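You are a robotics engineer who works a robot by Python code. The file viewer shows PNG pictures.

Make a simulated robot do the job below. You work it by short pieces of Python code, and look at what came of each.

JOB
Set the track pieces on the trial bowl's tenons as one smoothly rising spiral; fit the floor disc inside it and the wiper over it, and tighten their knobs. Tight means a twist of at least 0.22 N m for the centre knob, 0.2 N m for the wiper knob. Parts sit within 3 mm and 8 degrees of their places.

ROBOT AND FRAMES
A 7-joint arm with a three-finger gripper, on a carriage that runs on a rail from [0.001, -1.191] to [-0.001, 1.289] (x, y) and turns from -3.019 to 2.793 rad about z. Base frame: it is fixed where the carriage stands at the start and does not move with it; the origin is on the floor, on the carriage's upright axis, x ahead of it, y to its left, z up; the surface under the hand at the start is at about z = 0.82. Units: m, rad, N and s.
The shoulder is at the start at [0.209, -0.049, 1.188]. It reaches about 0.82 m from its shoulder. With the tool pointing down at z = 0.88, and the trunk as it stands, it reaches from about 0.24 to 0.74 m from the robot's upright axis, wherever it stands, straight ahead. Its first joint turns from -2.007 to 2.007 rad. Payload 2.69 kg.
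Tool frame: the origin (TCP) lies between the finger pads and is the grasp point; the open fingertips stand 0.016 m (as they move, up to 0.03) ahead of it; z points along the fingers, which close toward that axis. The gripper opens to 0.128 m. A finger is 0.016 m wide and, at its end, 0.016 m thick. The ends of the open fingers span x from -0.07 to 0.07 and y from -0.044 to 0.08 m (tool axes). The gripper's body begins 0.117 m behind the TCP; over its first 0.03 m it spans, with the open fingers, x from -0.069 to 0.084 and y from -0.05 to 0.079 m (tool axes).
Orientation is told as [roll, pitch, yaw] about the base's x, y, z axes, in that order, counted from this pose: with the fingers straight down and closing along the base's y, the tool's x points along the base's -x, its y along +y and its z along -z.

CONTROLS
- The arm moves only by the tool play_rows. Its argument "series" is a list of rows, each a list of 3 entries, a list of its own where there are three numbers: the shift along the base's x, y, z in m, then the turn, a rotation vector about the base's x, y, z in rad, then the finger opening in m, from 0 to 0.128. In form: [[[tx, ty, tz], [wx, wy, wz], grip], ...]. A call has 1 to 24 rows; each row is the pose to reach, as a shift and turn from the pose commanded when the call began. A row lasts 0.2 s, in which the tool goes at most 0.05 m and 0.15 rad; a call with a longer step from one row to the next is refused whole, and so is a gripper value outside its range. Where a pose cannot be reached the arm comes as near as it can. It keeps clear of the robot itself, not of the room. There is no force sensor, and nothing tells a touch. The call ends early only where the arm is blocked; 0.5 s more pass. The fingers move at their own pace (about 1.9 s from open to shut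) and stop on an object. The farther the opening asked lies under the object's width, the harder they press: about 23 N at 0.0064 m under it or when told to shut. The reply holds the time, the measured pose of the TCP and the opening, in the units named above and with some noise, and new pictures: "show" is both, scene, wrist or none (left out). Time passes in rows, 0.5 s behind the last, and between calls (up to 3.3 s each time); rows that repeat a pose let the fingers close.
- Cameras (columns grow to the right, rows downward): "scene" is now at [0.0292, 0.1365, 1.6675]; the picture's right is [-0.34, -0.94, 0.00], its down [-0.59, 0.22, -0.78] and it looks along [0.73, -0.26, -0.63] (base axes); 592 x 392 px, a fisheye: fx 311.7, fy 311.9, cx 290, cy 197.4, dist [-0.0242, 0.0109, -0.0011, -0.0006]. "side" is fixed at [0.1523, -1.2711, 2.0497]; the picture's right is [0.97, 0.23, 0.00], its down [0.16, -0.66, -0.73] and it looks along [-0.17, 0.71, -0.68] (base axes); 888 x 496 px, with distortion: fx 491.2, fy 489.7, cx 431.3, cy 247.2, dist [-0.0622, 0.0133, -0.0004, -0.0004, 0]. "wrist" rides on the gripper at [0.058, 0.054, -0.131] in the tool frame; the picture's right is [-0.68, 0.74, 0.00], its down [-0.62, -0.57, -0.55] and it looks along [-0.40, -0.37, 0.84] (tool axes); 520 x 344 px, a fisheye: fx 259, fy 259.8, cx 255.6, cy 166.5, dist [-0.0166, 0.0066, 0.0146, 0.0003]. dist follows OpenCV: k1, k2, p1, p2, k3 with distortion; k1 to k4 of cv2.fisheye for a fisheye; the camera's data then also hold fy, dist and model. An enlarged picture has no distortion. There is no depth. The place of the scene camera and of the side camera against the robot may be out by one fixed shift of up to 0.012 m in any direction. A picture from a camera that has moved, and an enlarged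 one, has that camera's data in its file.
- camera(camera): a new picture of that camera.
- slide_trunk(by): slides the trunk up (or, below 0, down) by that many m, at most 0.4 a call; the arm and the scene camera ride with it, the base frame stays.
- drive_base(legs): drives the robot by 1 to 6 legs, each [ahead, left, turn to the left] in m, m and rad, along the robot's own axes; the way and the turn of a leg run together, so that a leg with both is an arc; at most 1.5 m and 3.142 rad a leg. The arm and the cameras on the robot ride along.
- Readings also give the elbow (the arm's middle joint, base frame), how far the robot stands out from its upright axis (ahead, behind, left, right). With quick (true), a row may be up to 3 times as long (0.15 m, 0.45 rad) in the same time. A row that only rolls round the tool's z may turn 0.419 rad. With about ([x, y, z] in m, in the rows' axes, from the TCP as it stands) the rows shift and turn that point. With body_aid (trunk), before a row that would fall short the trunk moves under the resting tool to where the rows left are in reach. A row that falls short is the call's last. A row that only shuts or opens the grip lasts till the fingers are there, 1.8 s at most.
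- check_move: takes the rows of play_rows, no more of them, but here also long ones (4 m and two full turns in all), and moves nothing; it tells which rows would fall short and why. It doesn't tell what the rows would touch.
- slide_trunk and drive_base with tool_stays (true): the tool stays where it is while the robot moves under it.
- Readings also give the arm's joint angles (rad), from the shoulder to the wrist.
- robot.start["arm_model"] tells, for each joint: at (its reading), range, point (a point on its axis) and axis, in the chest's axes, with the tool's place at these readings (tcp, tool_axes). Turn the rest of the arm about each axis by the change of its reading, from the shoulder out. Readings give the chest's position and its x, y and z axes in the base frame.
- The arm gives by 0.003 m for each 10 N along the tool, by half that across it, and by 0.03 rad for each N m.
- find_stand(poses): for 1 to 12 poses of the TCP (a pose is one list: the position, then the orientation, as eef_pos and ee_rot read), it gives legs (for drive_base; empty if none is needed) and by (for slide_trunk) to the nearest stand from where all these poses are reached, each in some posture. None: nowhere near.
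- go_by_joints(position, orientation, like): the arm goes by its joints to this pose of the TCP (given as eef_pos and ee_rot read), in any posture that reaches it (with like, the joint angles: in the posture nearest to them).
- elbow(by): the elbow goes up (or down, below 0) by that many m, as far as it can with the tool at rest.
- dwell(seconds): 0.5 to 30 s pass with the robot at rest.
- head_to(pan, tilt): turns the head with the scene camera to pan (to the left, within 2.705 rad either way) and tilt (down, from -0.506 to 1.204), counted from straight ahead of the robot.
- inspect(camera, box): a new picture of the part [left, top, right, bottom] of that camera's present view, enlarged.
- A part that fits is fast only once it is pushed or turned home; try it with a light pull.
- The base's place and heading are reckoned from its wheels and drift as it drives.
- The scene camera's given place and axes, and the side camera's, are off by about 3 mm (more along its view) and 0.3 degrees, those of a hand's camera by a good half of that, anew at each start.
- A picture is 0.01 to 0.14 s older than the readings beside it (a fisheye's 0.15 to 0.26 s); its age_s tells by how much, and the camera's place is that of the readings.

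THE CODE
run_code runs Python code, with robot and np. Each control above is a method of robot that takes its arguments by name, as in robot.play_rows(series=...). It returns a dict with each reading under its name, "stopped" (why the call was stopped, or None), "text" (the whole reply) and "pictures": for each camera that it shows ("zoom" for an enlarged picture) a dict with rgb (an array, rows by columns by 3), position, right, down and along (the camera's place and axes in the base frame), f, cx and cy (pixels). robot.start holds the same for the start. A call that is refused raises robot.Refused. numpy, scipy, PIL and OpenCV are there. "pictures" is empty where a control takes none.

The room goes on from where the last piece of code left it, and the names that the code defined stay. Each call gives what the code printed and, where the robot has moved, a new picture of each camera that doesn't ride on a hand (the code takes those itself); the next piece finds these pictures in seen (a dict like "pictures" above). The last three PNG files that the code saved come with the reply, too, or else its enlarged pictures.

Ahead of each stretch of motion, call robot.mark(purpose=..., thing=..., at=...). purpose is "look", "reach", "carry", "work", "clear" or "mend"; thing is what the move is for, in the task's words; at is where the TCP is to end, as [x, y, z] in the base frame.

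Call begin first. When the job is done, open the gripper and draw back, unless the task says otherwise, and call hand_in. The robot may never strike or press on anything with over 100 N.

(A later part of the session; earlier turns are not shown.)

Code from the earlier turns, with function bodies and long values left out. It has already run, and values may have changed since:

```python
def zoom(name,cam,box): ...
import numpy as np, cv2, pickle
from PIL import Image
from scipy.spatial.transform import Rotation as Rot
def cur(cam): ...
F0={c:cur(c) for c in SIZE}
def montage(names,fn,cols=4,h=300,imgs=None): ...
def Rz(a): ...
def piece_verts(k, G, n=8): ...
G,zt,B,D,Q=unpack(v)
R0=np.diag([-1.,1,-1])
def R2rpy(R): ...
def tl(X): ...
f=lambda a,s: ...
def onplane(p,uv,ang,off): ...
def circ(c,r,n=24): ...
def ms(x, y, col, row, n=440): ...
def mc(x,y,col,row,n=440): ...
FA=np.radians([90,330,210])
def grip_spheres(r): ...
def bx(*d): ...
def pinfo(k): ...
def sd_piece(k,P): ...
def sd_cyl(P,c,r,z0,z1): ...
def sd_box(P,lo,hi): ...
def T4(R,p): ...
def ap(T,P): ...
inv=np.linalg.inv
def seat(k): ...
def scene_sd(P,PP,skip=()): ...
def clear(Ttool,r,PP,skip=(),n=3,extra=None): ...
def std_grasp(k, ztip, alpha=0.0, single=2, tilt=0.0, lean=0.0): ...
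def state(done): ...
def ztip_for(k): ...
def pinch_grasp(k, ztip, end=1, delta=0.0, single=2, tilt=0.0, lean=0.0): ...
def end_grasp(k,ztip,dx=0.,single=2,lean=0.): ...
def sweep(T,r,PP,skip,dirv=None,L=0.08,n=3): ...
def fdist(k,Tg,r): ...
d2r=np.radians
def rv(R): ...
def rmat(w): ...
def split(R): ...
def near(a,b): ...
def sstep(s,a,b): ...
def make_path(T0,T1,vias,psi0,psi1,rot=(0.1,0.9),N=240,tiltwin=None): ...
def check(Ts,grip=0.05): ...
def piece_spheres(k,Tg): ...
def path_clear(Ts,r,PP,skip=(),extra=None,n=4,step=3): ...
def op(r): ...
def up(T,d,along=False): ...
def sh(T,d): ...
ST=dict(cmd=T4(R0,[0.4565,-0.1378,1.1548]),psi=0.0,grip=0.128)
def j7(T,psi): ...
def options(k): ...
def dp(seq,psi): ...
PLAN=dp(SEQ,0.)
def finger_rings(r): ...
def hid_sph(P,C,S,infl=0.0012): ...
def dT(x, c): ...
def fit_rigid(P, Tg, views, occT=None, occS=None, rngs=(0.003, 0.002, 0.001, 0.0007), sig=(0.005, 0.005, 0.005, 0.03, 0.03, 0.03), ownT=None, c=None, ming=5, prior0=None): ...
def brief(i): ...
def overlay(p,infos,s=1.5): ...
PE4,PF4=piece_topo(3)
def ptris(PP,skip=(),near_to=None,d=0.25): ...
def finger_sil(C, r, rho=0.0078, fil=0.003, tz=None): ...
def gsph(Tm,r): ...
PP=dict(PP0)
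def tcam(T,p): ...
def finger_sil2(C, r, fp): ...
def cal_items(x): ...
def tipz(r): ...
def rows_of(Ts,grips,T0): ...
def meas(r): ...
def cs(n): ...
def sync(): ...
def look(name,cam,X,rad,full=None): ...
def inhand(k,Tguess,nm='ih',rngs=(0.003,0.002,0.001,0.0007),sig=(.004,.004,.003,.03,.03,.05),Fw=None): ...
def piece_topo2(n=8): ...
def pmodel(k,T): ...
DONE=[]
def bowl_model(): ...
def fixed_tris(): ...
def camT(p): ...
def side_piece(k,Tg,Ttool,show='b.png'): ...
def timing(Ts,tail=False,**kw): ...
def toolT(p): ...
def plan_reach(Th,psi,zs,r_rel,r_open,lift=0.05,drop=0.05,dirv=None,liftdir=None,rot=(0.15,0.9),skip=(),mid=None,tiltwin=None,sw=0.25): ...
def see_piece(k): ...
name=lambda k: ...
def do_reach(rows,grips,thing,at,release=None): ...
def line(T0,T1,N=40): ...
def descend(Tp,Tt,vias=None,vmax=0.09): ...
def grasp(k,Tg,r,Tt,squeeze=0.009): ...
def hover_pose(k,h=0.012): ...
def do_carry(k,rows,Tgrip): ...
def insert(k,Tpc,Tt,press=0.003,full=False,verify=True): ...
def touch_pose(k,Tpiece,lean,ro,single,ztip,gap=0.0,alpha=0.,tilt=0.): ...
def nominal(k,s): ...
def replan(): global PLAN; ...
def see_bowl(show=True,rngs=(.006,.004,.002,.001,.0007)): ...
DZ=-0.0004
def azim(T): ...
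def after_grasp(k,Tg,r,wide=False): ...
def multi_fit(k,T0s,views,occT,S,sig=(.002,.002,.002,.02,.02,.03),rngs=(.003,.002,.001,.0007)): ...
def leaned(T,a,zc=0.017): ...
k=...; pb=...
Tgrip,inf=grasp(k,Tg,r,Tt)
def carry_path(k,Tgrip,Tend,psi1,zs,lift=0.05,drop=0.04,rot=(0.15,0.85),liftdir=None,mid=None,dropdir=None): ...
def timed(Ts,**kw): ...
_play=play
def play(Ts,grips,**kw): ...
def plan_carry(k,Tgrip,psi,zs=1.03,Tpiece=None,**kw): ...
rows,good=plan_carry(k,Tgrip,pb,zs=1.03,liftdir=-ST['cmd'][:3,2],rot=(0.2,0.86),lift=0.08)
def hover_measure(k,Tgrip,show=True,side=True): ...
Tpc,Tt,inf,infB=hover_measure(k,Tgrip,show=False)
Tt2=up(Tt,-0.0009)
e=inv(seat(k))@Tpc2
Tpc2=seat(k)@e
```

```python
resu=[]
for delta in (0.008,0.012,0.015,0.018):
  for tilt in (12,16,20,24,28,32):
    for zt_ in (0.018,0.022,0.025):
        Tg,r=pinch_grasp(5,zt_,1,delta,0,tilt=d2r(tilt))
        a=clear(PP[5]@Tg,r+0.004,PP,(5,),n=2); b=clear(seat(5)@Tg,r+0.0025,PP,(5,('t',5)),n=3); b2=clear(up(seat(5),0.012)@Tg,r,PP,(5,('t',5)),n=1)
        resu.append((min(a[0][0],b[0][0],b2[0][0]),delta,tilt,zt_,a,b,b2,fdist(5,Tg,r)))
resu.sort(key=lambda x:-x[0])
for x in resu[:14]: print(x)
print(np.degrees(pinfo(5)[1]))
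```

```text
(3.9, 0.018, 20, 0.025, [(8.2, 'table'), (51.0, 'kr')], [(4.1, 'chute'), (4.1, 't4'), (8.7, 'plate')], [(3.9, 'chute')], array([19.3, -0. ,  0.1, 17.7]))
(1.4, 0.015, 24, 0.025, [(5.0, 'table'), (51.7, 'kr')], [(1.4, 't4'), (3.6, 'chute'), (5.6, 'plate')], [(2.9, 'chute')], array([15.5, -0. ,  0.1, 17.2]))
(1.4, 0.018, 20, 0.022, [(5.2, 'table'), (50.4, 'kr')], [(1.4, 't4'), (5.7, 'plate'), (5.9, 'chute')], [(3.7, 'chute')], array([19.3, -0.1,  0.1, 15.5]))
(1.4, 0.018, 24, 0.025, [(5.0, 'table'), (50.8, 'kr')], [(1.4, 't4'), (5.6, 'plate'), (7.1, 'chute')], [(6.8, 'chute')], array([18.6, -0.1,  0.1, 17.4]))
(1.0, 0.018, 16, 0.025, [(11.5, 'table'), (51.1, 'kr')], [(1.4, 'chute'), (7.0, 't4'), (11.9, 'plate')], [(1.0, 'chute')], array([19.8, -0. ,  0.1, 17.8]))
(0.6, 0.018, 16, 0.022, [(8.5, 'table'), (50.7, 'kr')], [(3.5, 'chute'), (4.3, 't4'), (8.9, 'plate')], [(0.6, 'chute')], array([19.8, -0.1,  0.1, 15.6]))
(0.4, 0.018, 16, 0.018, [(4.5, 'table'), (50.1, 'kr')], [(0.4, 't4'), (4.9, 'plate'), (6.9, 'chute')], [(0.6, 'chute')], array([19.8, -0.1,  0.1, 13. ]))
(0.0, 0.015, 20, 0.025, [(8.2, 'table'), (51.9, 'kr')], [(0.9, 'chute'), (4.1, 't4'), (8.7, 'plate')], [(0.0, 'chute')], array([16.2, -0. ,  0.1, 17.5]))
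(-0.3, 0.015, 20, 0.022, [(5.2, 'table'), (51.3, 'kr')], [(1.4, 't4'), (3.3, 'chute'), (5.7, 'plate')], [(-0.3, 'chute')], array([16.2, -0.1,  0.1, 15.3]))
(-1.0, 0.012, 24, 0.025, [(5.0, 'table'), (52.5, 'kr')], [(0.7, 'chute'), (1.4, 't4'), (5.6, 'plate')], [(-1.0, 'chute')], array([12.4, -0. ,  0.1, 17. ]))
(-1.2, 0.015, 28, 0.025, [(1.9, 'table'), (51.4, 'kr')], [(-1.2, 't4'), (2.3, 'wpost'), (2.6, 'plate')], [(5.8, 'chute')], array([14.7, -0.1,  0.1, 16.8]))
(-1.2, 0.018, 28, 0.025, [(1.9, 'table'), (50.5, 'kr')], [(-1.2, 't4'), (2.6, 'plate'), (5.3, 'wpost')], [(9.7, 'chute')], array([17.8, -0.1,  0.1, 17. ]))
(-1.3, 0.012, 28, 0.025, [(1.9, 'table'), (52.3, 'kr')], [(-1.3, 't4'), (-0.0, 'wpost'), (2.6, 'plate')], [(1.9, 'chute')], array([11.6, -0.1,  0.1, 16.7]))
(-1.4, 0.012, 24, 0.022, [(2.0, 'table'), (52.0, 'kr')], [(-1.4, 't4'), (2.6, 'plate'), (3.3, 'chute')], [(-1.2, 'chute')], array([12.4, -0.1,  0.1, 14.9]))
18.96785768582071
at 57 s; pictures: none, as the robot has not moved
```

```python
PPx=dict(PP); PPx[4]=seat(4)
resu=[]
for delta in (0.008,0.012,0.015,0.018):
  for tilt in (-12,-16,-20,-24,-28):
    for zt_ in (0.02,0.023,0.026):
        Tg,r=pinch_grasp(5,zt_,-1,delta,0,tilt=d2r(tilt))
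        a=clear(PP[5]@Tg,r+0.004,PP,(5,),n=2); b=clear(seat(5)@Tg,r+0.0025,PPx,(5,('t',5)),n=3); b2=clear(up(seat(5),0.012)@Tg,r,PPx,(5,('t',5)),n=1)
        resu.append((min(a[0][0],b[0][0],b2[0][0]),delta,tilt,zt_,a,b,b2,fdist(5,Tg,r)))
resu.sort(key=lambda x:-x[0])
for x in resu[:10]: print(x)
for lean in (0,5,10):
    Tg,r=end_grasp(5,0.018,0.002,0,d2r(lean)); print(lean,sweep(PP[5]@Tg,r+0.005,PP,(5,)),sweep(seat(5)@Tg,r+0.003,PP,(5,('t',5)),dirv=np.array([0,0,1.])))
```

```text
(-1.8, 0.018, -28, 0.026, [(-1.8, 'p13'), (2.9, 'table')], [(-0.8, 't6'), (0.5, 'chute'), (3.6, 'plate')], [(-1.7, 'chute')], array([16.9,  0.1, -0.2, 14.9]))
(-3.3, 0.018, -28, 0.023, [(-1.8, 'p13'), (-0.1, 'table')], [(-3.3, 't6'), (0.6, 'plate'), (3.1, 'chute')], [(-2.0, 'chute')], array([16.9,  0.1, -0.4, 13. ]))
(-3.7, 0.018, -24, 0.026, [(-0.1, 'p13'), (6.0, 'table')], [(-1.5, 'chute'), (1.9, 't6'), (6.6, 'plate')], [(-3.7, 'chute')], array([17.7,  0.1, -0.1, 15.4]))
(-4.1, 0.018, -20, 0.026, [(2.2, 'p13'), (9.2, 'table')], [(-2.4, 'chute'), (4.8, 't6'), (9.7, 'plate')], [(-4.1, 'chute')], array([18.4,  0.1, -0.1, 15.8]))
(-4.3, 0.018, -28, 0.02, [(-3.1, 'table'), (-1.8, 'p13')], [(-4.3, 't6'), (-2.4, 'plate'), (3.8, 'chute')], [(-2.0, 'chute')], array([16.9,  0.1, -0.5, 11.5]))
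(-4.8, 0.015, -24, 0.026, [(3.2, 'p13'), (6.0, 'table')], [(-1.8, 'chute'), (1.7, 't6'), (6.6, 'plate')], [(-4.8, 'chute')], array([14.5,  0.1, -0.1, 15.5]))
(-4.8, 0.018, -24, 0.02, [(-0.1, 'p13'), (0.0, 'table')], [(-3.5, 't6'), (0.6, 'plate'), (3.7, 'chute')], [(-4.8, 'chute')], array([17.7,  0.1, -0.4, 11.8]))
(-4.8, 0.018, -24, 0.023, [(-0.1, 'p13'), (3.0, 'table')], [(-0.5, 't6'), (1.4, 'chute'), (3.6, 'plate')], [(-4.8, 'chute')], array([17.7,  0.1, -0.2, 13.4]))
(-4.9, 0.015, -28, 0.026, [(0.6, 'p13'), (2.9, 'table')], [(-1.0, 'chute'), (-1.0, 't6'), (3.6, 'plate')], [(-4.9, 'chute')], array([13.7,  0.1, -0.2, 15. ]))
(-5.5, 0.015, -28, 0.02, [(-3.1, 'table'), (-0.4, 'p13')], [(-4.4, 't6'), (-2.4, 'plate'), (2.6, 'chute')], [(-5.5, 'chute')], array([13.7,  0.1, -0.6, 11.6]))
0 [(12.4, 'kr'), (17.8, 'p13'), (19.0, 'table')] [(0.1, 'cpost'), (13.6, 't6'), (14.5, 't4')]
5 [(13.2, 'p13'), (14.9, 'kr'), (18.4, 'table')] [(4.7, 'cpost'), (13.6, 't6'), (14.6, 'chute')]
10 [(8.4, 'p13'), (17.7, 'table'), (19.2, 'kr')] [(5.9, 'cpost'), (10.9, 'chute'), (13.6, 't6')]
at 57 s; pictures: none, as the robot has not moved
```

```python
def end_grasp(k,ztip,dx=0.,single=2,lean=0.):
    rm,ha,h,b=pinfo(k); rr=rm+dx; y=rr*np.sin(ha)+0.008*np.cos(ha); x=rr*np.cos(ha)-0.008*np.sin(ha)-rm; r=y/np.sin(np.pi/3)
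    R=Rot.from_rotvec([0,lean,0]).as_matrix()@Rz(FA[single])@R0
    e=R@np.array([np.cos(FA[single]),np.sin(FA[single]),0])
    return T4(R,np.array([x,0,ztip])+e*r/2-R[:,2]*tipz(r)),r
_nom2=nominal
def nominal(k,s):
    if k==5: return end_grasp(5,0.017,0.005,s,d2r(3.5))
    return _nom2(k,s)
replan(); k=5; s_i,pa,pb=PLAN[k]; Tg,r=nominal(k,s_i); Tp=PP[k]@Tg
print(r,fdist(k,Tg,r),sweep(Tp,r+0.005,PP,(k,)),sweep(seat(5)@Tg,r+0.002,PP,(5,('t',5)),dirv=np.array([0,0,1.])))
Th=up(Tp,0.06)
def plan_reach(Th,psi,zs,r_rel,r_open,lift=0.05,drop=0.04,dirv=None,liftdir=None,rot=(0.15,0.9),skip=(),mid=None,tiltwin=None,sw=0.25,Tp=None):
    p0=ST['cmd'][:3,3]; p1=Th[:3,3]; d0=np.array([0,0,1.]) if liftdir is None else liftdir; d1=np.array([0,0,1.]) if dirv is None else dirv
    zc=zs+0.028
    vias=[p0+d0*lift,p0+d0*max((zc-p0[2])/d0[2],lift+0.02)]+(mid or [])+[p1+d1*max((zc-0.03-p1[2])/d1[2],drop+0.02),p1+d1*drop]
    Ts,_=make_path(ST['cmd'],Th,vias,ST['psi'],psi,rot=rot,tiltwin=tiltwin)
    uu=np.linspace(0,1,len(Ts)); rs=np.where(uu<sw,r_rel,r_open)
    c=path_clear(Ts[4:],rs[4:],PP,skip,n=4,step=2); cm=path_clear(Ts[45:],rs[45:],PP,skip,n=3,step=2); print('clear',c,'\n mid',cm)
    rows,u=timed(Ts,tail=True,vmax=0.24,v_start=0.08,zone=0.015); t=check(rows+([] if Tp is None else [Tp])); print(len(rows),t)
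    return rows,[op(r_rel) if x<sw else op(r_open) for x in u],(c[0][0]>1 and cm[0][0]>9 and t.startswith('every'))
rows,grips,good=plan_reach(Th,pa,1.04,0.0285+0.0035,r+0.005,Tp=Tp,liftdir=np.array([0,0.05,1.]),dirv=np.array([-0.2,0.1,1.]),mid=[np.array([0.56,0.14,1.07])])
```

```text
{5: (0, -33, -11), 4: (1, -42, -88), 6: (0, -174, -46), 7: (2, -150, 37), 8: (2, -30, 1), 10: (1, 2, 53), 11: (2, 41, -99), 12: (1, -40, -11), 13: (1, 6, -42), 15: (2, -137, 52), 14: (1, 62, -73), 9: (2, 44, -33)}
0.04397870849251913 [44.8 -0.4 -0.3  8.2] [(11.6, 'p13'), (14.4, 'kr'), (17.7, 'table')] [(5.7, 'cpost'), (13.1, 't6'), (13.8, 'chute')]
clear [(1.5, 'p3', 0.0), (3.9, 'p2', 0.0), (9.6, 't13', 0.0), (11.5, 'plate', 0.0)] 
 mid [(13.1, 'wpost', 0.09), (23.6, 'p13', 1.0), (32.5, 'p5', 1.0)]
21 every row is in reach
at 57 s; pictures: scene, side
```

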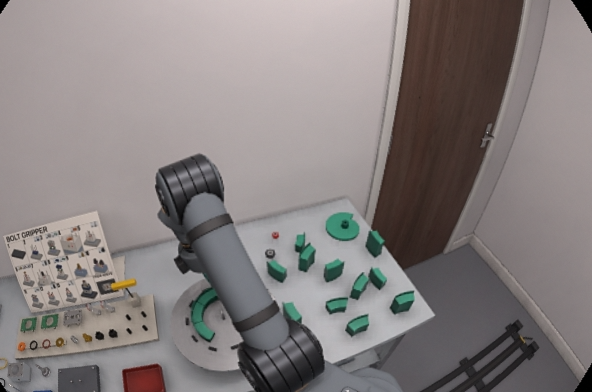

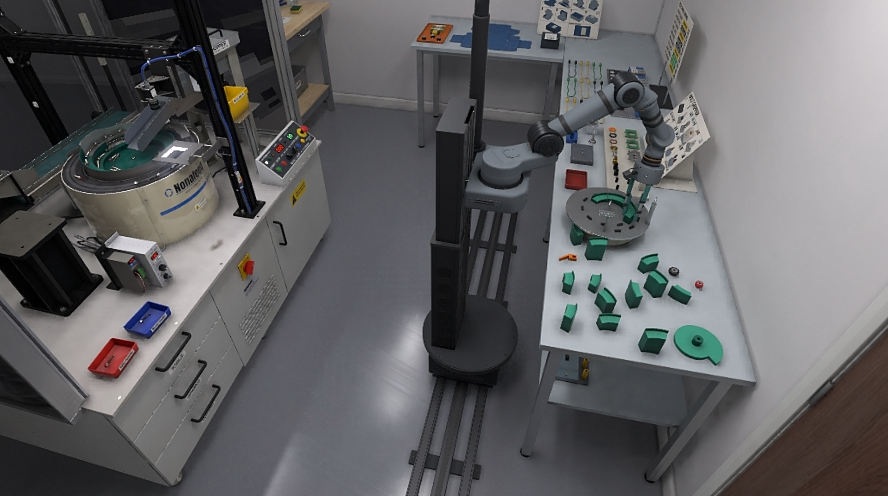

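```python
rows,grips,good=plan_reach(Th,pa,1.05,0.0285+0.0035,r+0.005,Tp=Tp,liftdir=-ST['cmd'][:3,2]+[-0.06,0,0],dirv=np.array([-0.2,0.1,1.]),mid=[np.array([0.55,0.15,1.08])],sw=0.42)
if good:
    do_reach(rows,grips,name(k),Tp[:3,3],release=name(3)); Tt,inf=see_piece(k)
```

```text
clear [(0.5, 'p3', 0.02), (2.7, 'p2', 0.03), (10.7, 't13', 0.0), (11.9, 'plate', 0.0)] 
 mid [(23.6, 'p13', 1.0), (32.4, 'wpost', 0.1), (32.5, 'p5', 1.0)]
22 every row is in reach
at 57 s; pictures: scene, side
```

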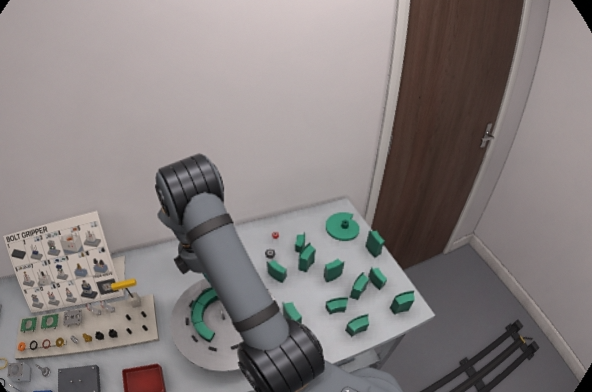

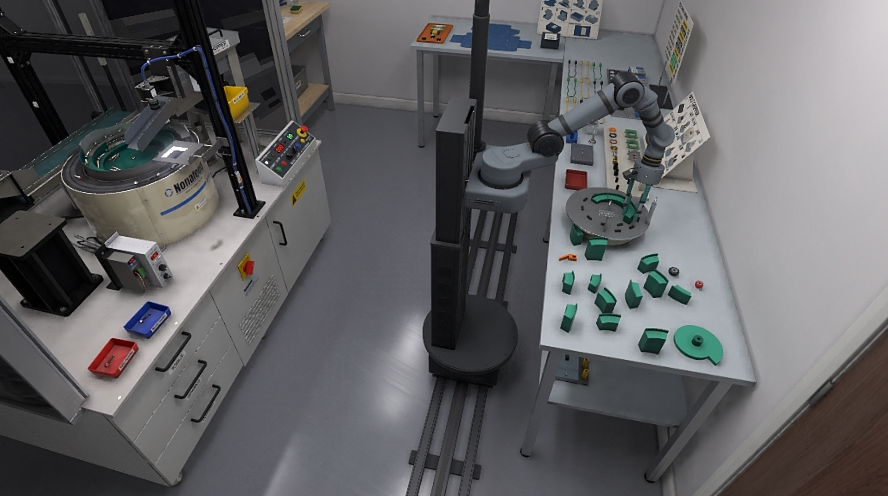

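```python
rows,grips,good=plan_reach(Th,pa,1.05,0.0285+0.0045,r+0.005,Tp=Tp,liftdir=-ST['cmd'][:3,2]+[0,-0.04,0],dirv=np.array([-0.2,0.1,1.]),mid=[np.array([0.545,0.16,1.085])],sw=0.42)
if good:
    do_reach(rows,grips,name(k),Tp[:3,3],release=name(3)); Tt,inf=see_piece(k)
```

```text
clear [(2.2, 'p3', 0.0), (4.5, 'p2', 0.0), (10.6, 't13', 0.0), (11.7, 'plate', 0.0)] 
 mid [(23.6, 'p13', 1.0), (30.5, 'wpost', 0.09), (32.5, 'p5', 1.0)]
22 every row is in reach
t 57.9 rows 1 err mm [ 0.45 -1.88 -1.19] mrad [ 1.9  4.8 -1.1] open 0.0501 q [-0.611, 0.325, 0.813, 1.717, -0.506, 0.881, -1.038] chest 1.2083
t 62.5 rows 22 err mm [-0.73 -1.84 -0.05] mrad [11.2 -4.4  2.2] open 0.0822 q [0.005, 0.305, 1.281, 0.66, -0.325, 1.401, -0.171] chest 1.2079
piece 5 vis 207 good 178 med 0.06 x [1.01, -0.85, -0.15, 3.31, -2.36, -2.03] sd [0.07, 0.14, 0.35, 2.21, 2.5, 2.37]
true-cmd mm [-1.41 -0.46 -0.67] mrad [ 6.9 -4.7  4.6]
at 63 s; pictures: scene, side, a.png
```

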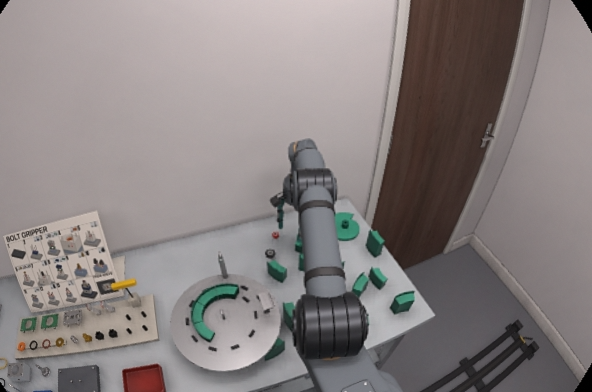

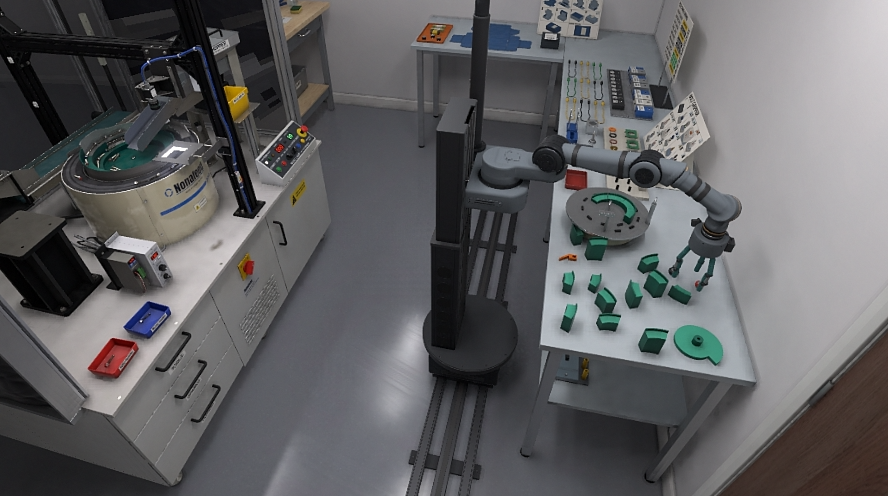

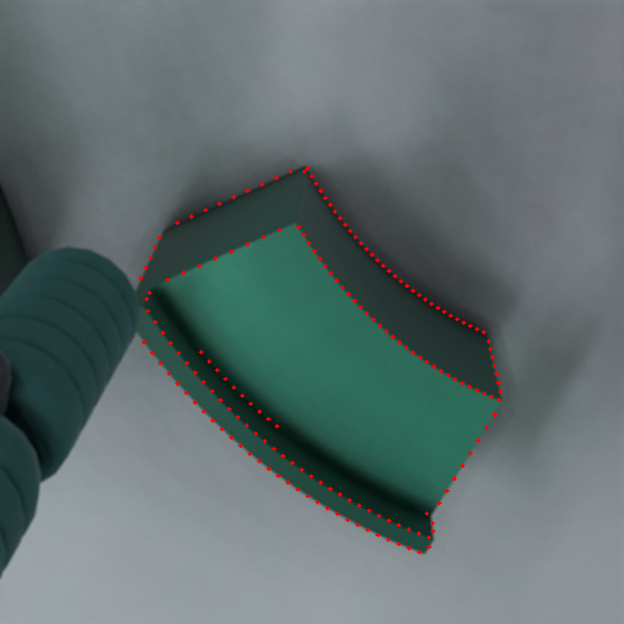

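```python
Tgrip,inf=grasp(k,Tg,r,Tt,squeeze=0.0055)
e=inv(Tg@inv(Tgrip)); print('piece vs nominal',(Tg@inv(Tgrip))[:3,3]*1000,rv((Tg@inv(Tgrip))[:3,:3])*1000)
look('s','side',PP[k][:3,3]+[0,0,0.03],0.06,F0['side'])
Tn,inf=multi_fit(k,[PP[k]],[cs('s')],None,gsph(ST['cmd'],r),sig=(.003,.003,.0005,.02,.02,.03)); e=inv(PP[k])@Tn; print(brief(inf),e[:3,3]*1000)
Image.fromarray(overlay(cs('s'),[inf],1.2)).save('b.png')
```

```text
t 64.9 rows 6 err mm [1.31 0.2  1.46] mrad [ 0.4 -4.5  1.2] open 0.0704 q [0.04, 0.253, 1.436, 0.567, -0.304, 1.321, -0.126] chest 1.2079
opening 0.0704 expected 0.072 | in hand vis 171 good 135 med 0.04 x [-0.17, -0.34, -0.21, 2.3, -0.62, 0.16] sd [0.11, 0.19, 0.32, 3.89, 6.01, 4.01]
piece vs nominal [ 0.3223  0.0222 -0.2042] [-0.7141  2.273   0.1512]
starts [146]
vis 151 good 146 med 0.03 x [0.95, -0.35, -0.07, 0.74, -1.52, -0.29] sd [0.23, 0.49, 0.48, 4.22, 5.39, 7.36] [-0.2578  1.0107 -0.0723]
at 65 s; pictures: scene, side, a.png, b.png
```

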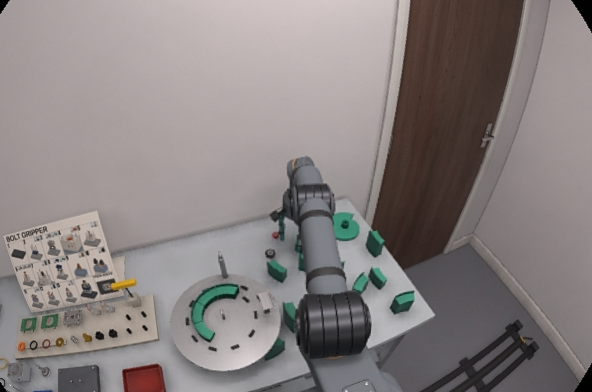

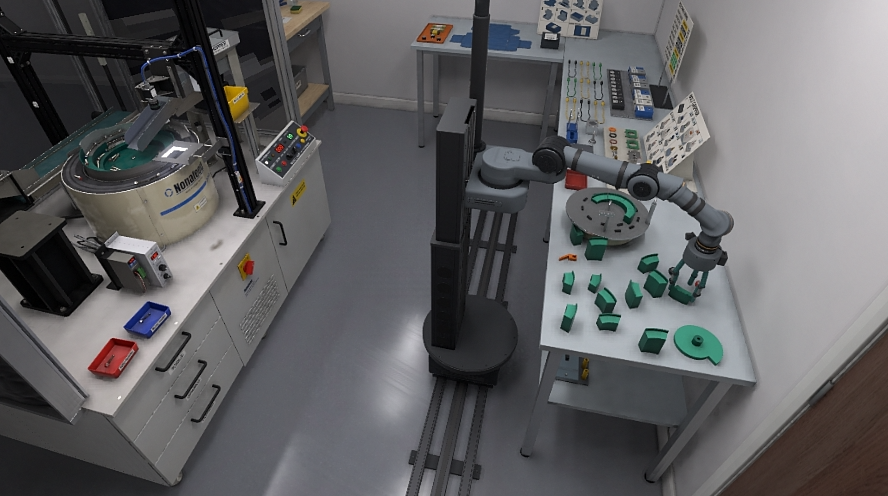

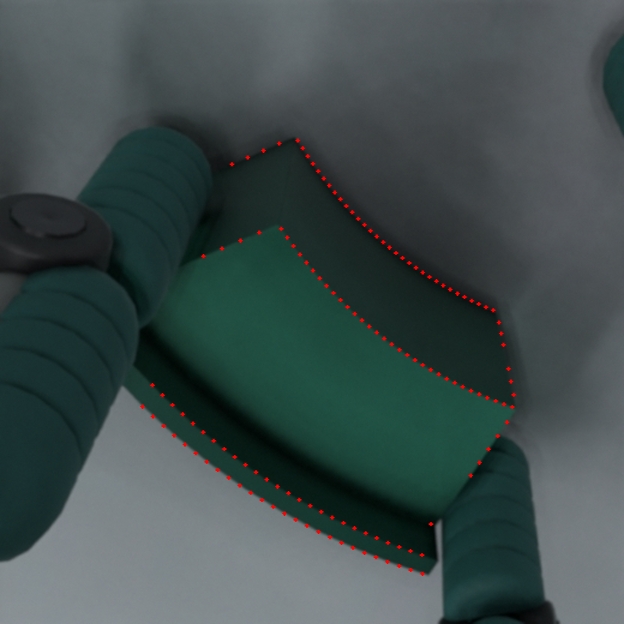

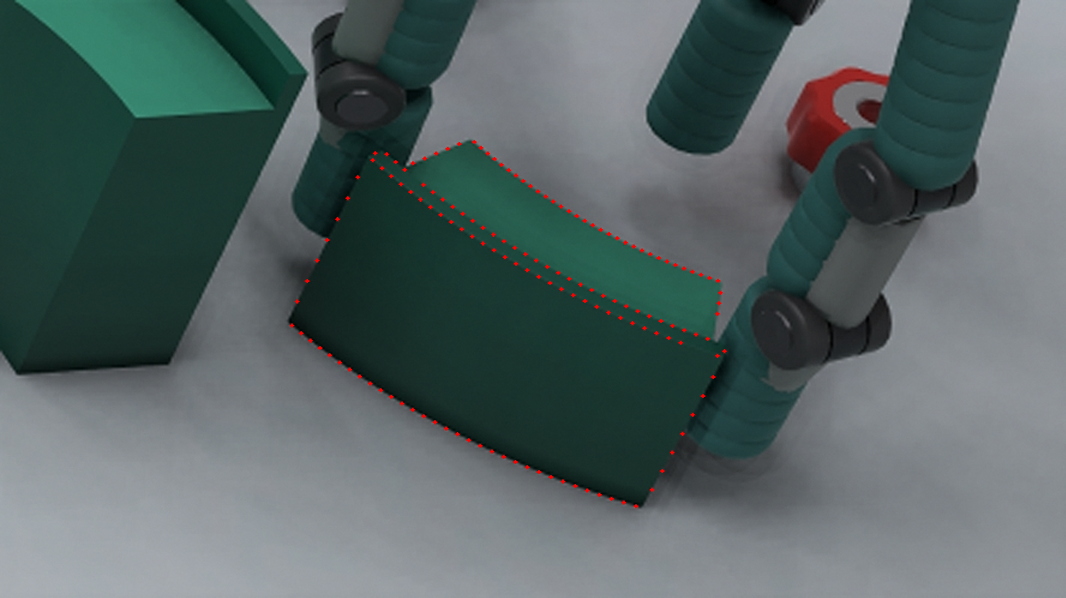

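```python
S5=seat(5); loc=lambda v:(S5@T4(np.eye(3),v)@Tgrip)
Tend=loc([0,0,0.012]); T0=ST['cmd']; p0=T0[:3,3]
best=None
for a1,a2,a3 in ((-0.02,-0.014,-0.003),(-0.018,-0.011,-0.002),(-0.016,-0.009,-0.001),(-0.02,-0.008,0.0)):
    Ts,_=make_path(T0,Tend,[p0+[0,0,0.05],p0+[-0.03,0.015,0.15],np.array([0.56,0.15,1.09]),loc([a1,0,0.15])[:3,3],loc([a1*0.9,0,0.09])[:3,3],loc([a2,0,0.055])[:3,3],loc([a3,0,0.03])[:3,3]],ST['psi'],pb,rot=(0.12,0.65))
    c=path_clear(Ts[3:],0.0432,PP,(5,),piece_spheres(5,Tgrip),n=6,step=1); print(a1,a2,a3,c)
```

```text
-0.02 -0.014 -0.003 [(5.8, 'cpost', 0.97), (6.0, 't5', 1.0), (6.1, 'chute', 0.97), (7.3, 'table', 0.0), (12.0, 'plate', 1.0), (14.1, 't15', 1.0)]
-0.018 -0.011 -0.002 [(5.1, 'chute', 0.97), (6.0, 't5', 1.0), (6.7, 'cpost', 0.97), (7.3, 'table', 0.0), (12.0, 'plate', 1.0), (14.1, 't15', 1.0)]
-0.016 -0.009 -0.001 [(4.1, 'chute', 0.97), (6.0, 't5', 1.0), (7.3, 'table', 0.0), (7.5, 'cpost', 0.97), (12.0, 'plate', 1.0), (14.1, 't15', 1.0)]
-0.02 -0.008 0.0 [(3.4, 'chute', 0.97), (6.0, 't5', 1.0), (7.3, 'table', 0.0), (8.1, 'cpost', 0.97), (12.0, 'plate', 1.0), (14.1, 't15', 1.0)]
at 65 s; pictures: none, as the robot has not moved
```

```python
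a1,a2,a3=-0.02,-0.014,-0.003
Ts,_=make_path(T0,Tend,[p0+[0,0,0.05],p0+[-0.03,0.015,0.15],np.array([0.56,0.15,1.09]),loc([a1,0,0.15])[:3,3],loc([a1*0.9,0,0.09])[:3,3],loc([a2,0,0.055])[:3,3],loc([a3,0,0.03])[:3,3]],ST['psi'],pb,rot=(0.12,0.65))
print(path_clear(Ts[40:-45],0.0432,PP,(5,),piece_spheres(5,Tgrip),n=4,step=1))
rows,u=timing(Ts,tail=True,v_end=0.045,zone=0.035,v_start=0.08,vmax=0.23,acc=0.35); t=check(rows); print(len(rows),t)
if len(rows)<=24 and t.startswith('every'): Tpc,Tt,inf,infB=do_carry(k,rows,Tgrip)
```

```text
[(23.6, 'p13', 0.0), (47.1, 'chute', 1.0), (74.2, 'wpost', 0.65), (90.2, 'cpost', 1.0)]
22 every row is in reach
t 69.6 rows 22 err mm [ 2.66 -0.31  0.28] mrad [ 0.4 -4.6 -2.3] open 0.0704 q [-0.958, 1.107, 0.545, 2.194, 0.03, 0.466, -0.211] chest 1.2102
piece vis 173 good 164 med 0.06 x [0.01, -0.16, -0.33, -3.76, 1.68, -2.56] sd [0.14, 0.15, 0.3, 3.16, 6.1, 3.62]
bowl  vis 351 good 223 med 0.16 x [-0.28, -0.77, -1.81, 2.7, 0.13, -0.85] sd [0.1, 0.07, 0.14, 1.26, 1.14, 0.9]
wrist: in seat mm [ 0.54  1.23 12.17] mrad [ 3.  -6.4 -0.8] | true-cmd [ 0.94 -0.37  0.45] age 0.172
side : in seat mm [ 0.57  1.1  12.05] mrad [ 1.3 -4.6 -2.5] vis 43 good 39 age 0.022
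at 70 s; pictures: scene, side, a.png
```

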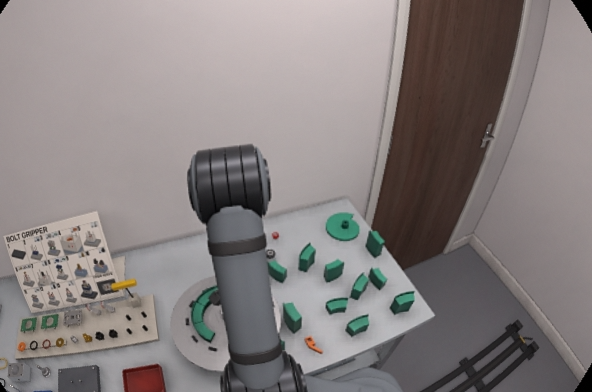

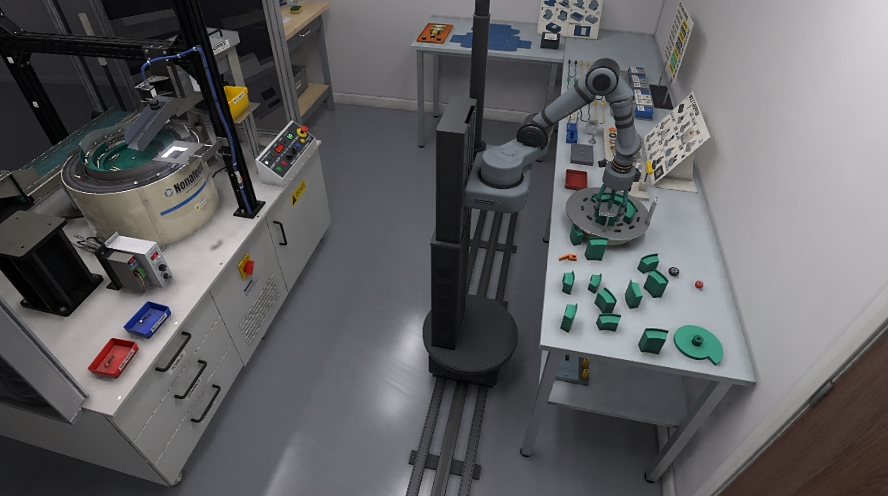

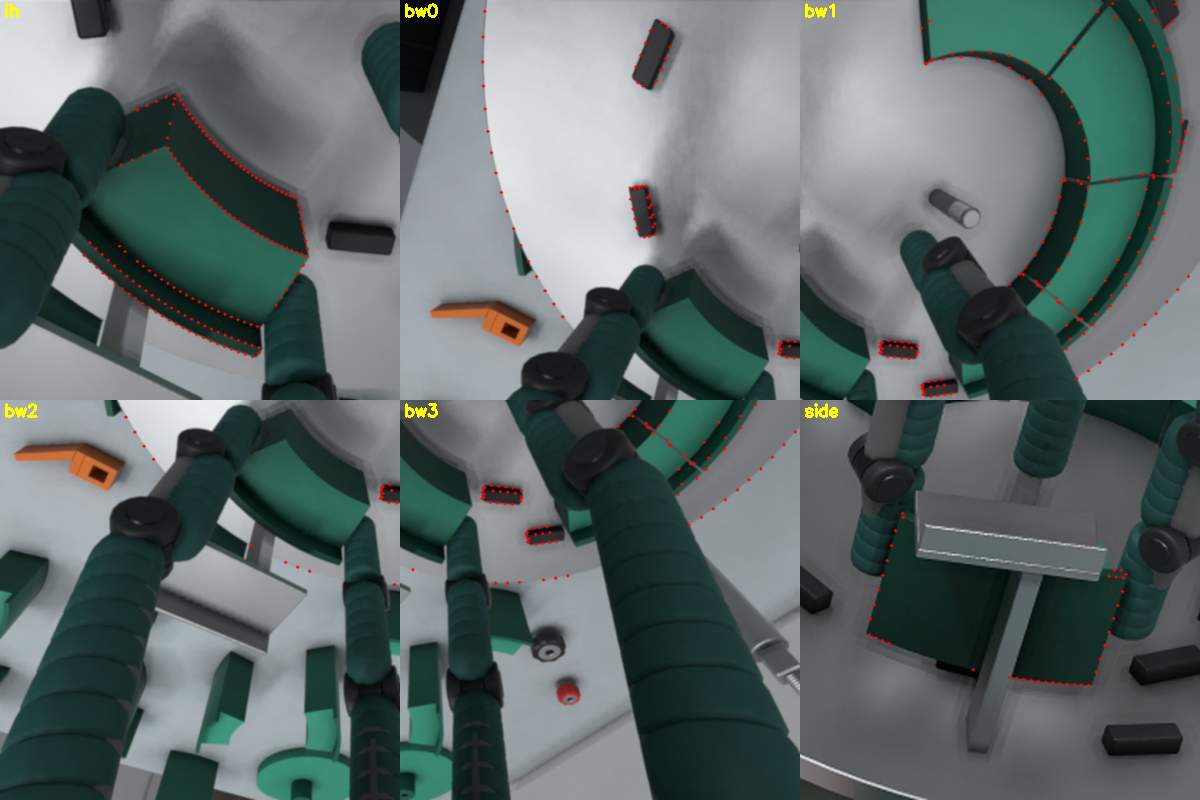

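```python
ok=insert(k,Tpc,Tt,press=0.002)
if ok:
    replan(); k=4; s_i,pa,pb=PLAN[k]; Tg,r=nominal(k,s_i); Tp=PP[k]@Tg
    print(sweep(Tp,r+0.005,PP,(k,)),sweep(seat(k)@Tg,r+0.003,PP,(k,('t',k))),clear(hover_pose(k)@Tg,r,PP,(k,),extra=piece_spheres(k,Tg),n=5))
    Th=up(Tp,0.055)
    rows,grips,good=plan_reach(Th,pa,1.035,0.044+0.0028,r+0.005,Tp=Tp,lift=0.07,rot=(0.22,0.9),sw=0.28)
```

```text
t 71.3 rows 7 err mm [-0.22  0.21  0.8 ] mrad [ 3.5 -1.3 -4.8] open 0.0704 q [-0.967, 1.112, 0.585, 2.196, 0.054, 0.419, -0.209] chest 1.2102
moved [ -3.1   0.9 -13.2] asked [ -1.1   0.8 -14.2]
piece vis 173 good 162 med 0.06 x [-0.16, 0.15, 0.17, 2.92, -0.6, -0.32] sd [0.15, 0.16, 0.31, 3.34, 6.26, 3.73]
bowl  vis 323 good 219 med 0.18 x [-0.24, -0.44, -1.23, 1.39, 0.83, -1.43] sd [0.1, 0.08, 0.11, 1.27, 1.07, 1.02]
wrist: in seat mm [-0.65 -0.46  0.27] mrad [ 0.5  3.  -1. ] | true-cmd [-0.19  0.51  2.1 ] age 0.168
side : in seat mm [-0.69 -0.2  -0.49] mrad [0.2 1.2 0.3] vis 75 good 62 age 0.017
SEATED
{4: (1, -42, -88), 6: (0, -174, -46), 7: (2, -150, 37), 8: (2, -30, 1), 10: (1, 2, 53), 11: (2, 41, -99), 12: (1, -40, -11), 13: (1, 6, -42), 15: (2, -137, 52), 14: (1, 62, -73), 9: (2, 44, -33)}
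[(8.0, 'p10'), (12.8, 'table'), (34.7, 'p7')] [(6.5, 'p3'), (6.7, 't14'), (6.7, 't15')] [(4.5, 'p3'), (4.5, 'p5'), (6.0, 't4'), (6.5, 't14'), (6.5, 't15')]
clear [(1.8, 'p5', 0.0), (5.1, 'cpost', 0.0), (14.8, 'chute', 0.03), (17.9, 'p10', 1.0)] 
 mid [(17.9, 'p10', 1.0), (21.6, 'chute', 0.0), (27.3, 'p4', 1.0)]
13 every row is in reach
at 71 s; pictures: scene, side, a.png
```

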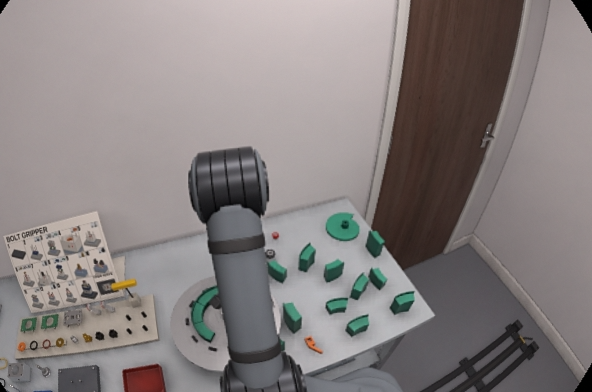

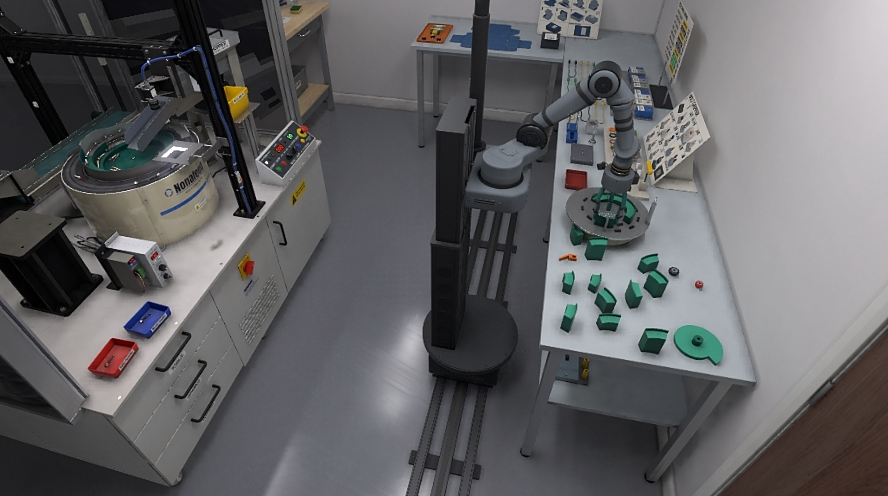

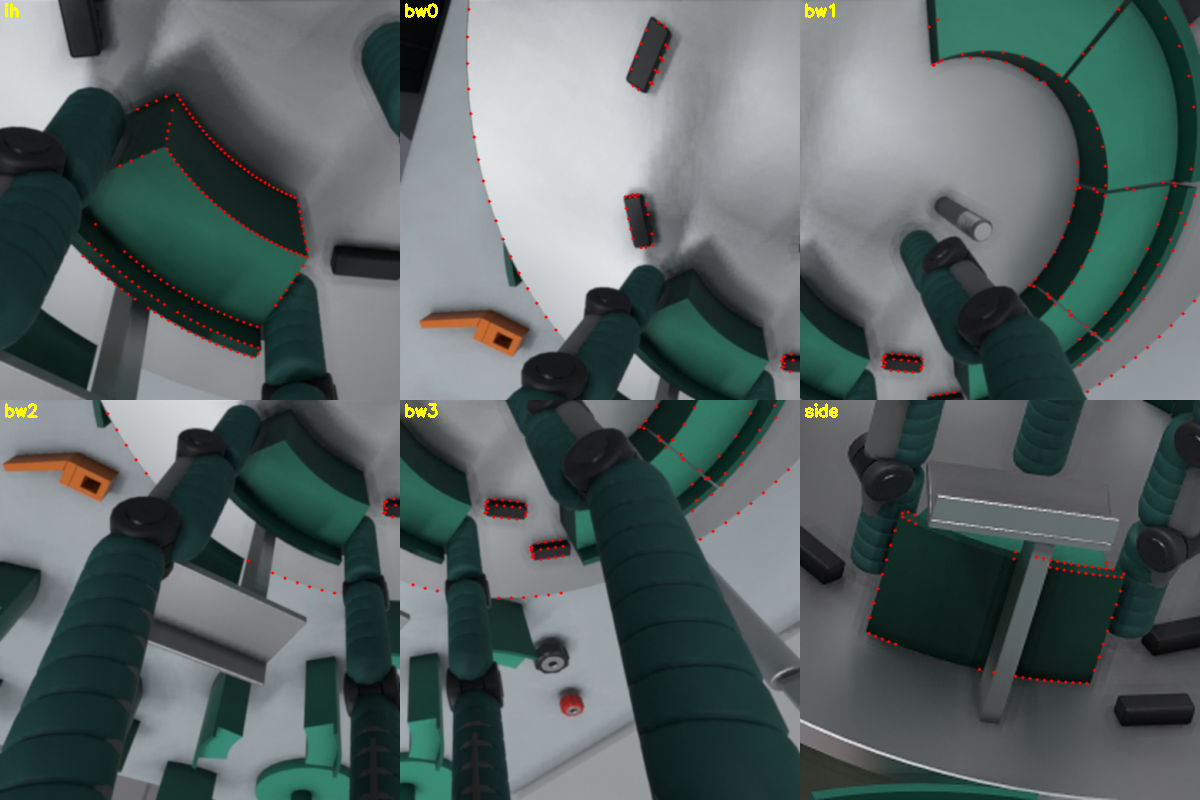

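```python
for j,o in {0:(-.3,.1),1:(.15,-.6),2:(-.1,-.3),3:(-.16,-.4),5:(-.67,-.3)}.items(): PP[j]=seat(j)@T4(np.eye(3),[o[0]/1000,o[1]/1000,DZ])
def piece_ok(inf): return inf['good']>0.55*inf['n'] and inf['good']>50 and np.abs(inf['x'][:3]).max()<4.5 and abs(inf['x'][5])<25
if good:
    do_reach(rows,grips,name(k),Tp[:3,3],release=name(5)); Tt,inf=see_piece(k)
    if piece_ok(inf):
        Tgrip,inf=grasp(k,Tg,r,Tt)
        rows,good=plan_carry(k,Tgrip,pb,zs=1.03,drop=0.06,rot=(0.12,0.7))
```

```text
t 72.0 rows 1 err mm [1.48 0.7  0.91] mrad [ 1.5 -0.9 -4.8] open 0.0772 q [-0.967, 1.114, 0.586, 2.197, 0.056, 0.414, -0.209] chest 1.2101
t 74.8 rows 13 err mm [ 0.77  0.14 -0.5 ] mrad [ 4.9 -2.2 -2. ] open 0.0512 q [-0.49, 1.292, 0.73, 2.026, -0.103, 0.45, -0.188] chest 1.2082
piece 4 vis 187 good 186 med 0.05 x [-1.17, 0.19, -0.88, 0.71, -0.36, 1.33] sd [0.04, 0.14, 0.36, 2.65, 2.41, 1.96]
true-cmd mm [-0.4  0.8  0.6] mrad [ 3.6 -2.7 -1.3]
t 77.3 rows 6 err mm [ 2.3  -1.03 -1.59] mrad [-3.1  2.4 -3. ] open 0.0405 q [-0.501, 1.295, 0.909, 1.976, -0.093, 0.297, -0.115] chest 1.2082
opening 0.0405 expected 0.0411 | in hand vis 138 good 128 med 0.04 x [0.18, 0.38, 1.03, 5.04, -8.39, 9.64] sd [0.08, 0.18, 0.37, 5.73, 6.72, 2.77]
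clear [(4.1, 'p3', 1.0), (4.6, 'p5', 0.96), (6.0, 't4', 1.0), (6.5, 't14', 1.0), (6.5, 't15', 1.0)] 
 mid [(20.5, 'chute', 1.0), (57.7, 'p5', 1.0), (64.8, 'p3', 1.0)]
16 every row is in reach
at 77 s; pictures: scene, side, a.png
```

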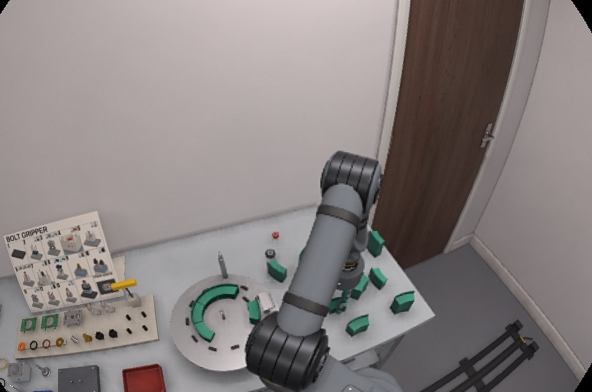

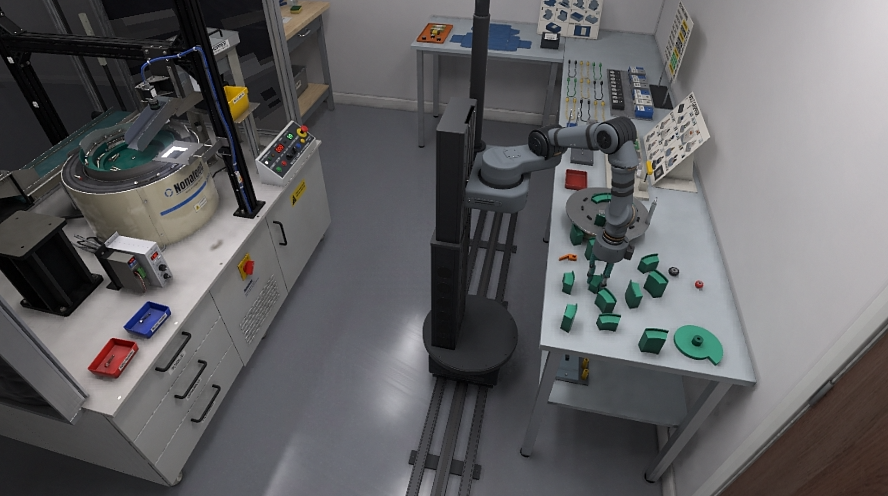

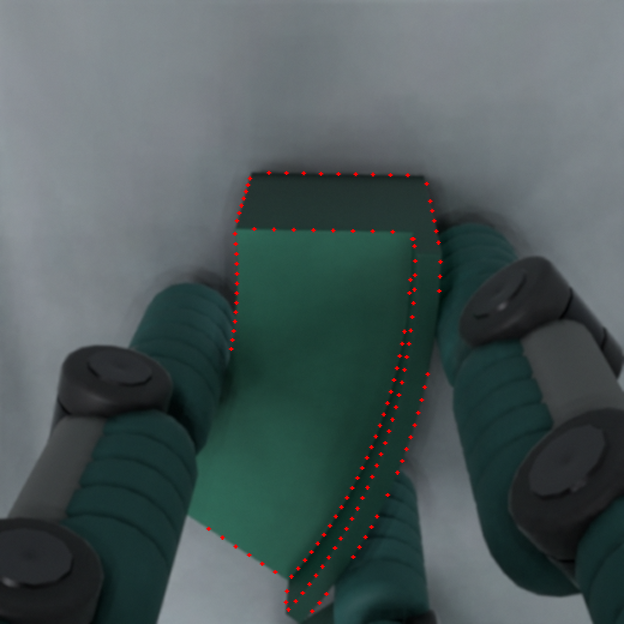

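```python
def insert(k,Tpc,Tt,press=0.002,full=False,bias=(0,0)):
    e=inv(seat(k))@Tpc; w=rv(e[:3,:3])
    if not full and np.hypot(w[0],w[1])<0.012: e[:3,:3]=Rz(w[2])
    Tg=inv(seat(k)@e)@Tt; ST['cmd']=Tt; h=e[2,3]; w=rv(e[:3,:3]); lat=np.hypot(e[0,3],e[1,3])
    prof=[(0.55,h-(h-0.0085)*0.25),(0.08,h-(h-0.0085)*0.65),(0,0.0078),(0,0.0055),(0,0.0025),(0,-0.001),(0,-press)]
    if lat>0.007: prof=[(0.75,h-(h-0.0085)*0.1),(0.3,h-(h-0.0085)*0.3),(0.04,h-(h-0.0085)*0.65)]+prof[2:]
    rows=[seat(k)@T4(rmat(w*a*a),[e[0,3]*a+bias[0]*(1-a),e[1,3]*a**(2 if lat>0.007 else 1)+bias[1]*(1-a),z])@Tg for a,z in prof]
    robot.mark(purpose='carry',thing=name(k),at=(seat(k)@Tg)[:3,3].tolist())
    r0_=ST['r']; rr=play(rows,ST['grip']); print('moved',((np.array(rr['eef_pos'])-r0_['eef_pos'])*1000).round(1),'asked',((rows[-1][:3,3]-Tt[:3,3])*1000).round(1))
    Tpc2,Tt2,_,_=hover_measure(k,Tg)
    e=inv(seat(k))@Tpc2; ok=abs(e[2,3]-DZ)<0.0013 and np.hypot(e[0,3],e[1,3])<0.0014 and np.linalg.norm(rv(e[:3,:3]))<0.03
    if ok:
        if k not in DONE: DONE.append(k)
        PP[k]=seat(k)@T4(Rz(rv(e[:3,:3])[2]),[e[0,3],e[1,3],DZ])
    print('SEATED' if ok else 'NOT SEATED'); return ok
if good: Tpc,Tt,inf,infB=do_carry(k,rows,Tgrip)
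```

```text
t 80.8 rows 16 err mm [ 1.59 -1.36 -1.53] mrad [ 0.8  2.2 -3.6] open 0.0399 q [-0.949, 1.094, 0.707, 1.857, -0.173, 0.688, 1.227] chest 1.2109
piece vis 131 good 124 med 0.05 x [-0.0, -0.01, -0.03, 2.14, 2.2, -0.71] sd [0.16, 0.16, 0.38, 6.44, 7.34, 2.74]
bowl  vis 285 good 192 med 0.13 x [0.07, 1.22, -0.13, 6.49, -3.5, 0.0] sd [0.07, 0.07, 0.16, 1.46, 1.19, 0.75]
wrist: in seat mm [11.    0.82 11.64] mrad [-7.4  1.3 -3.8] | true-cmd [ 1.43 -0.35 -0.32] age 0.176
side : in seat mm [10.62  0.17 11.06] mrad [-5.   7.9 -3.6] vis 99 good 87 age 0.025
at 81 s; pictures: scene, side, a.png
```

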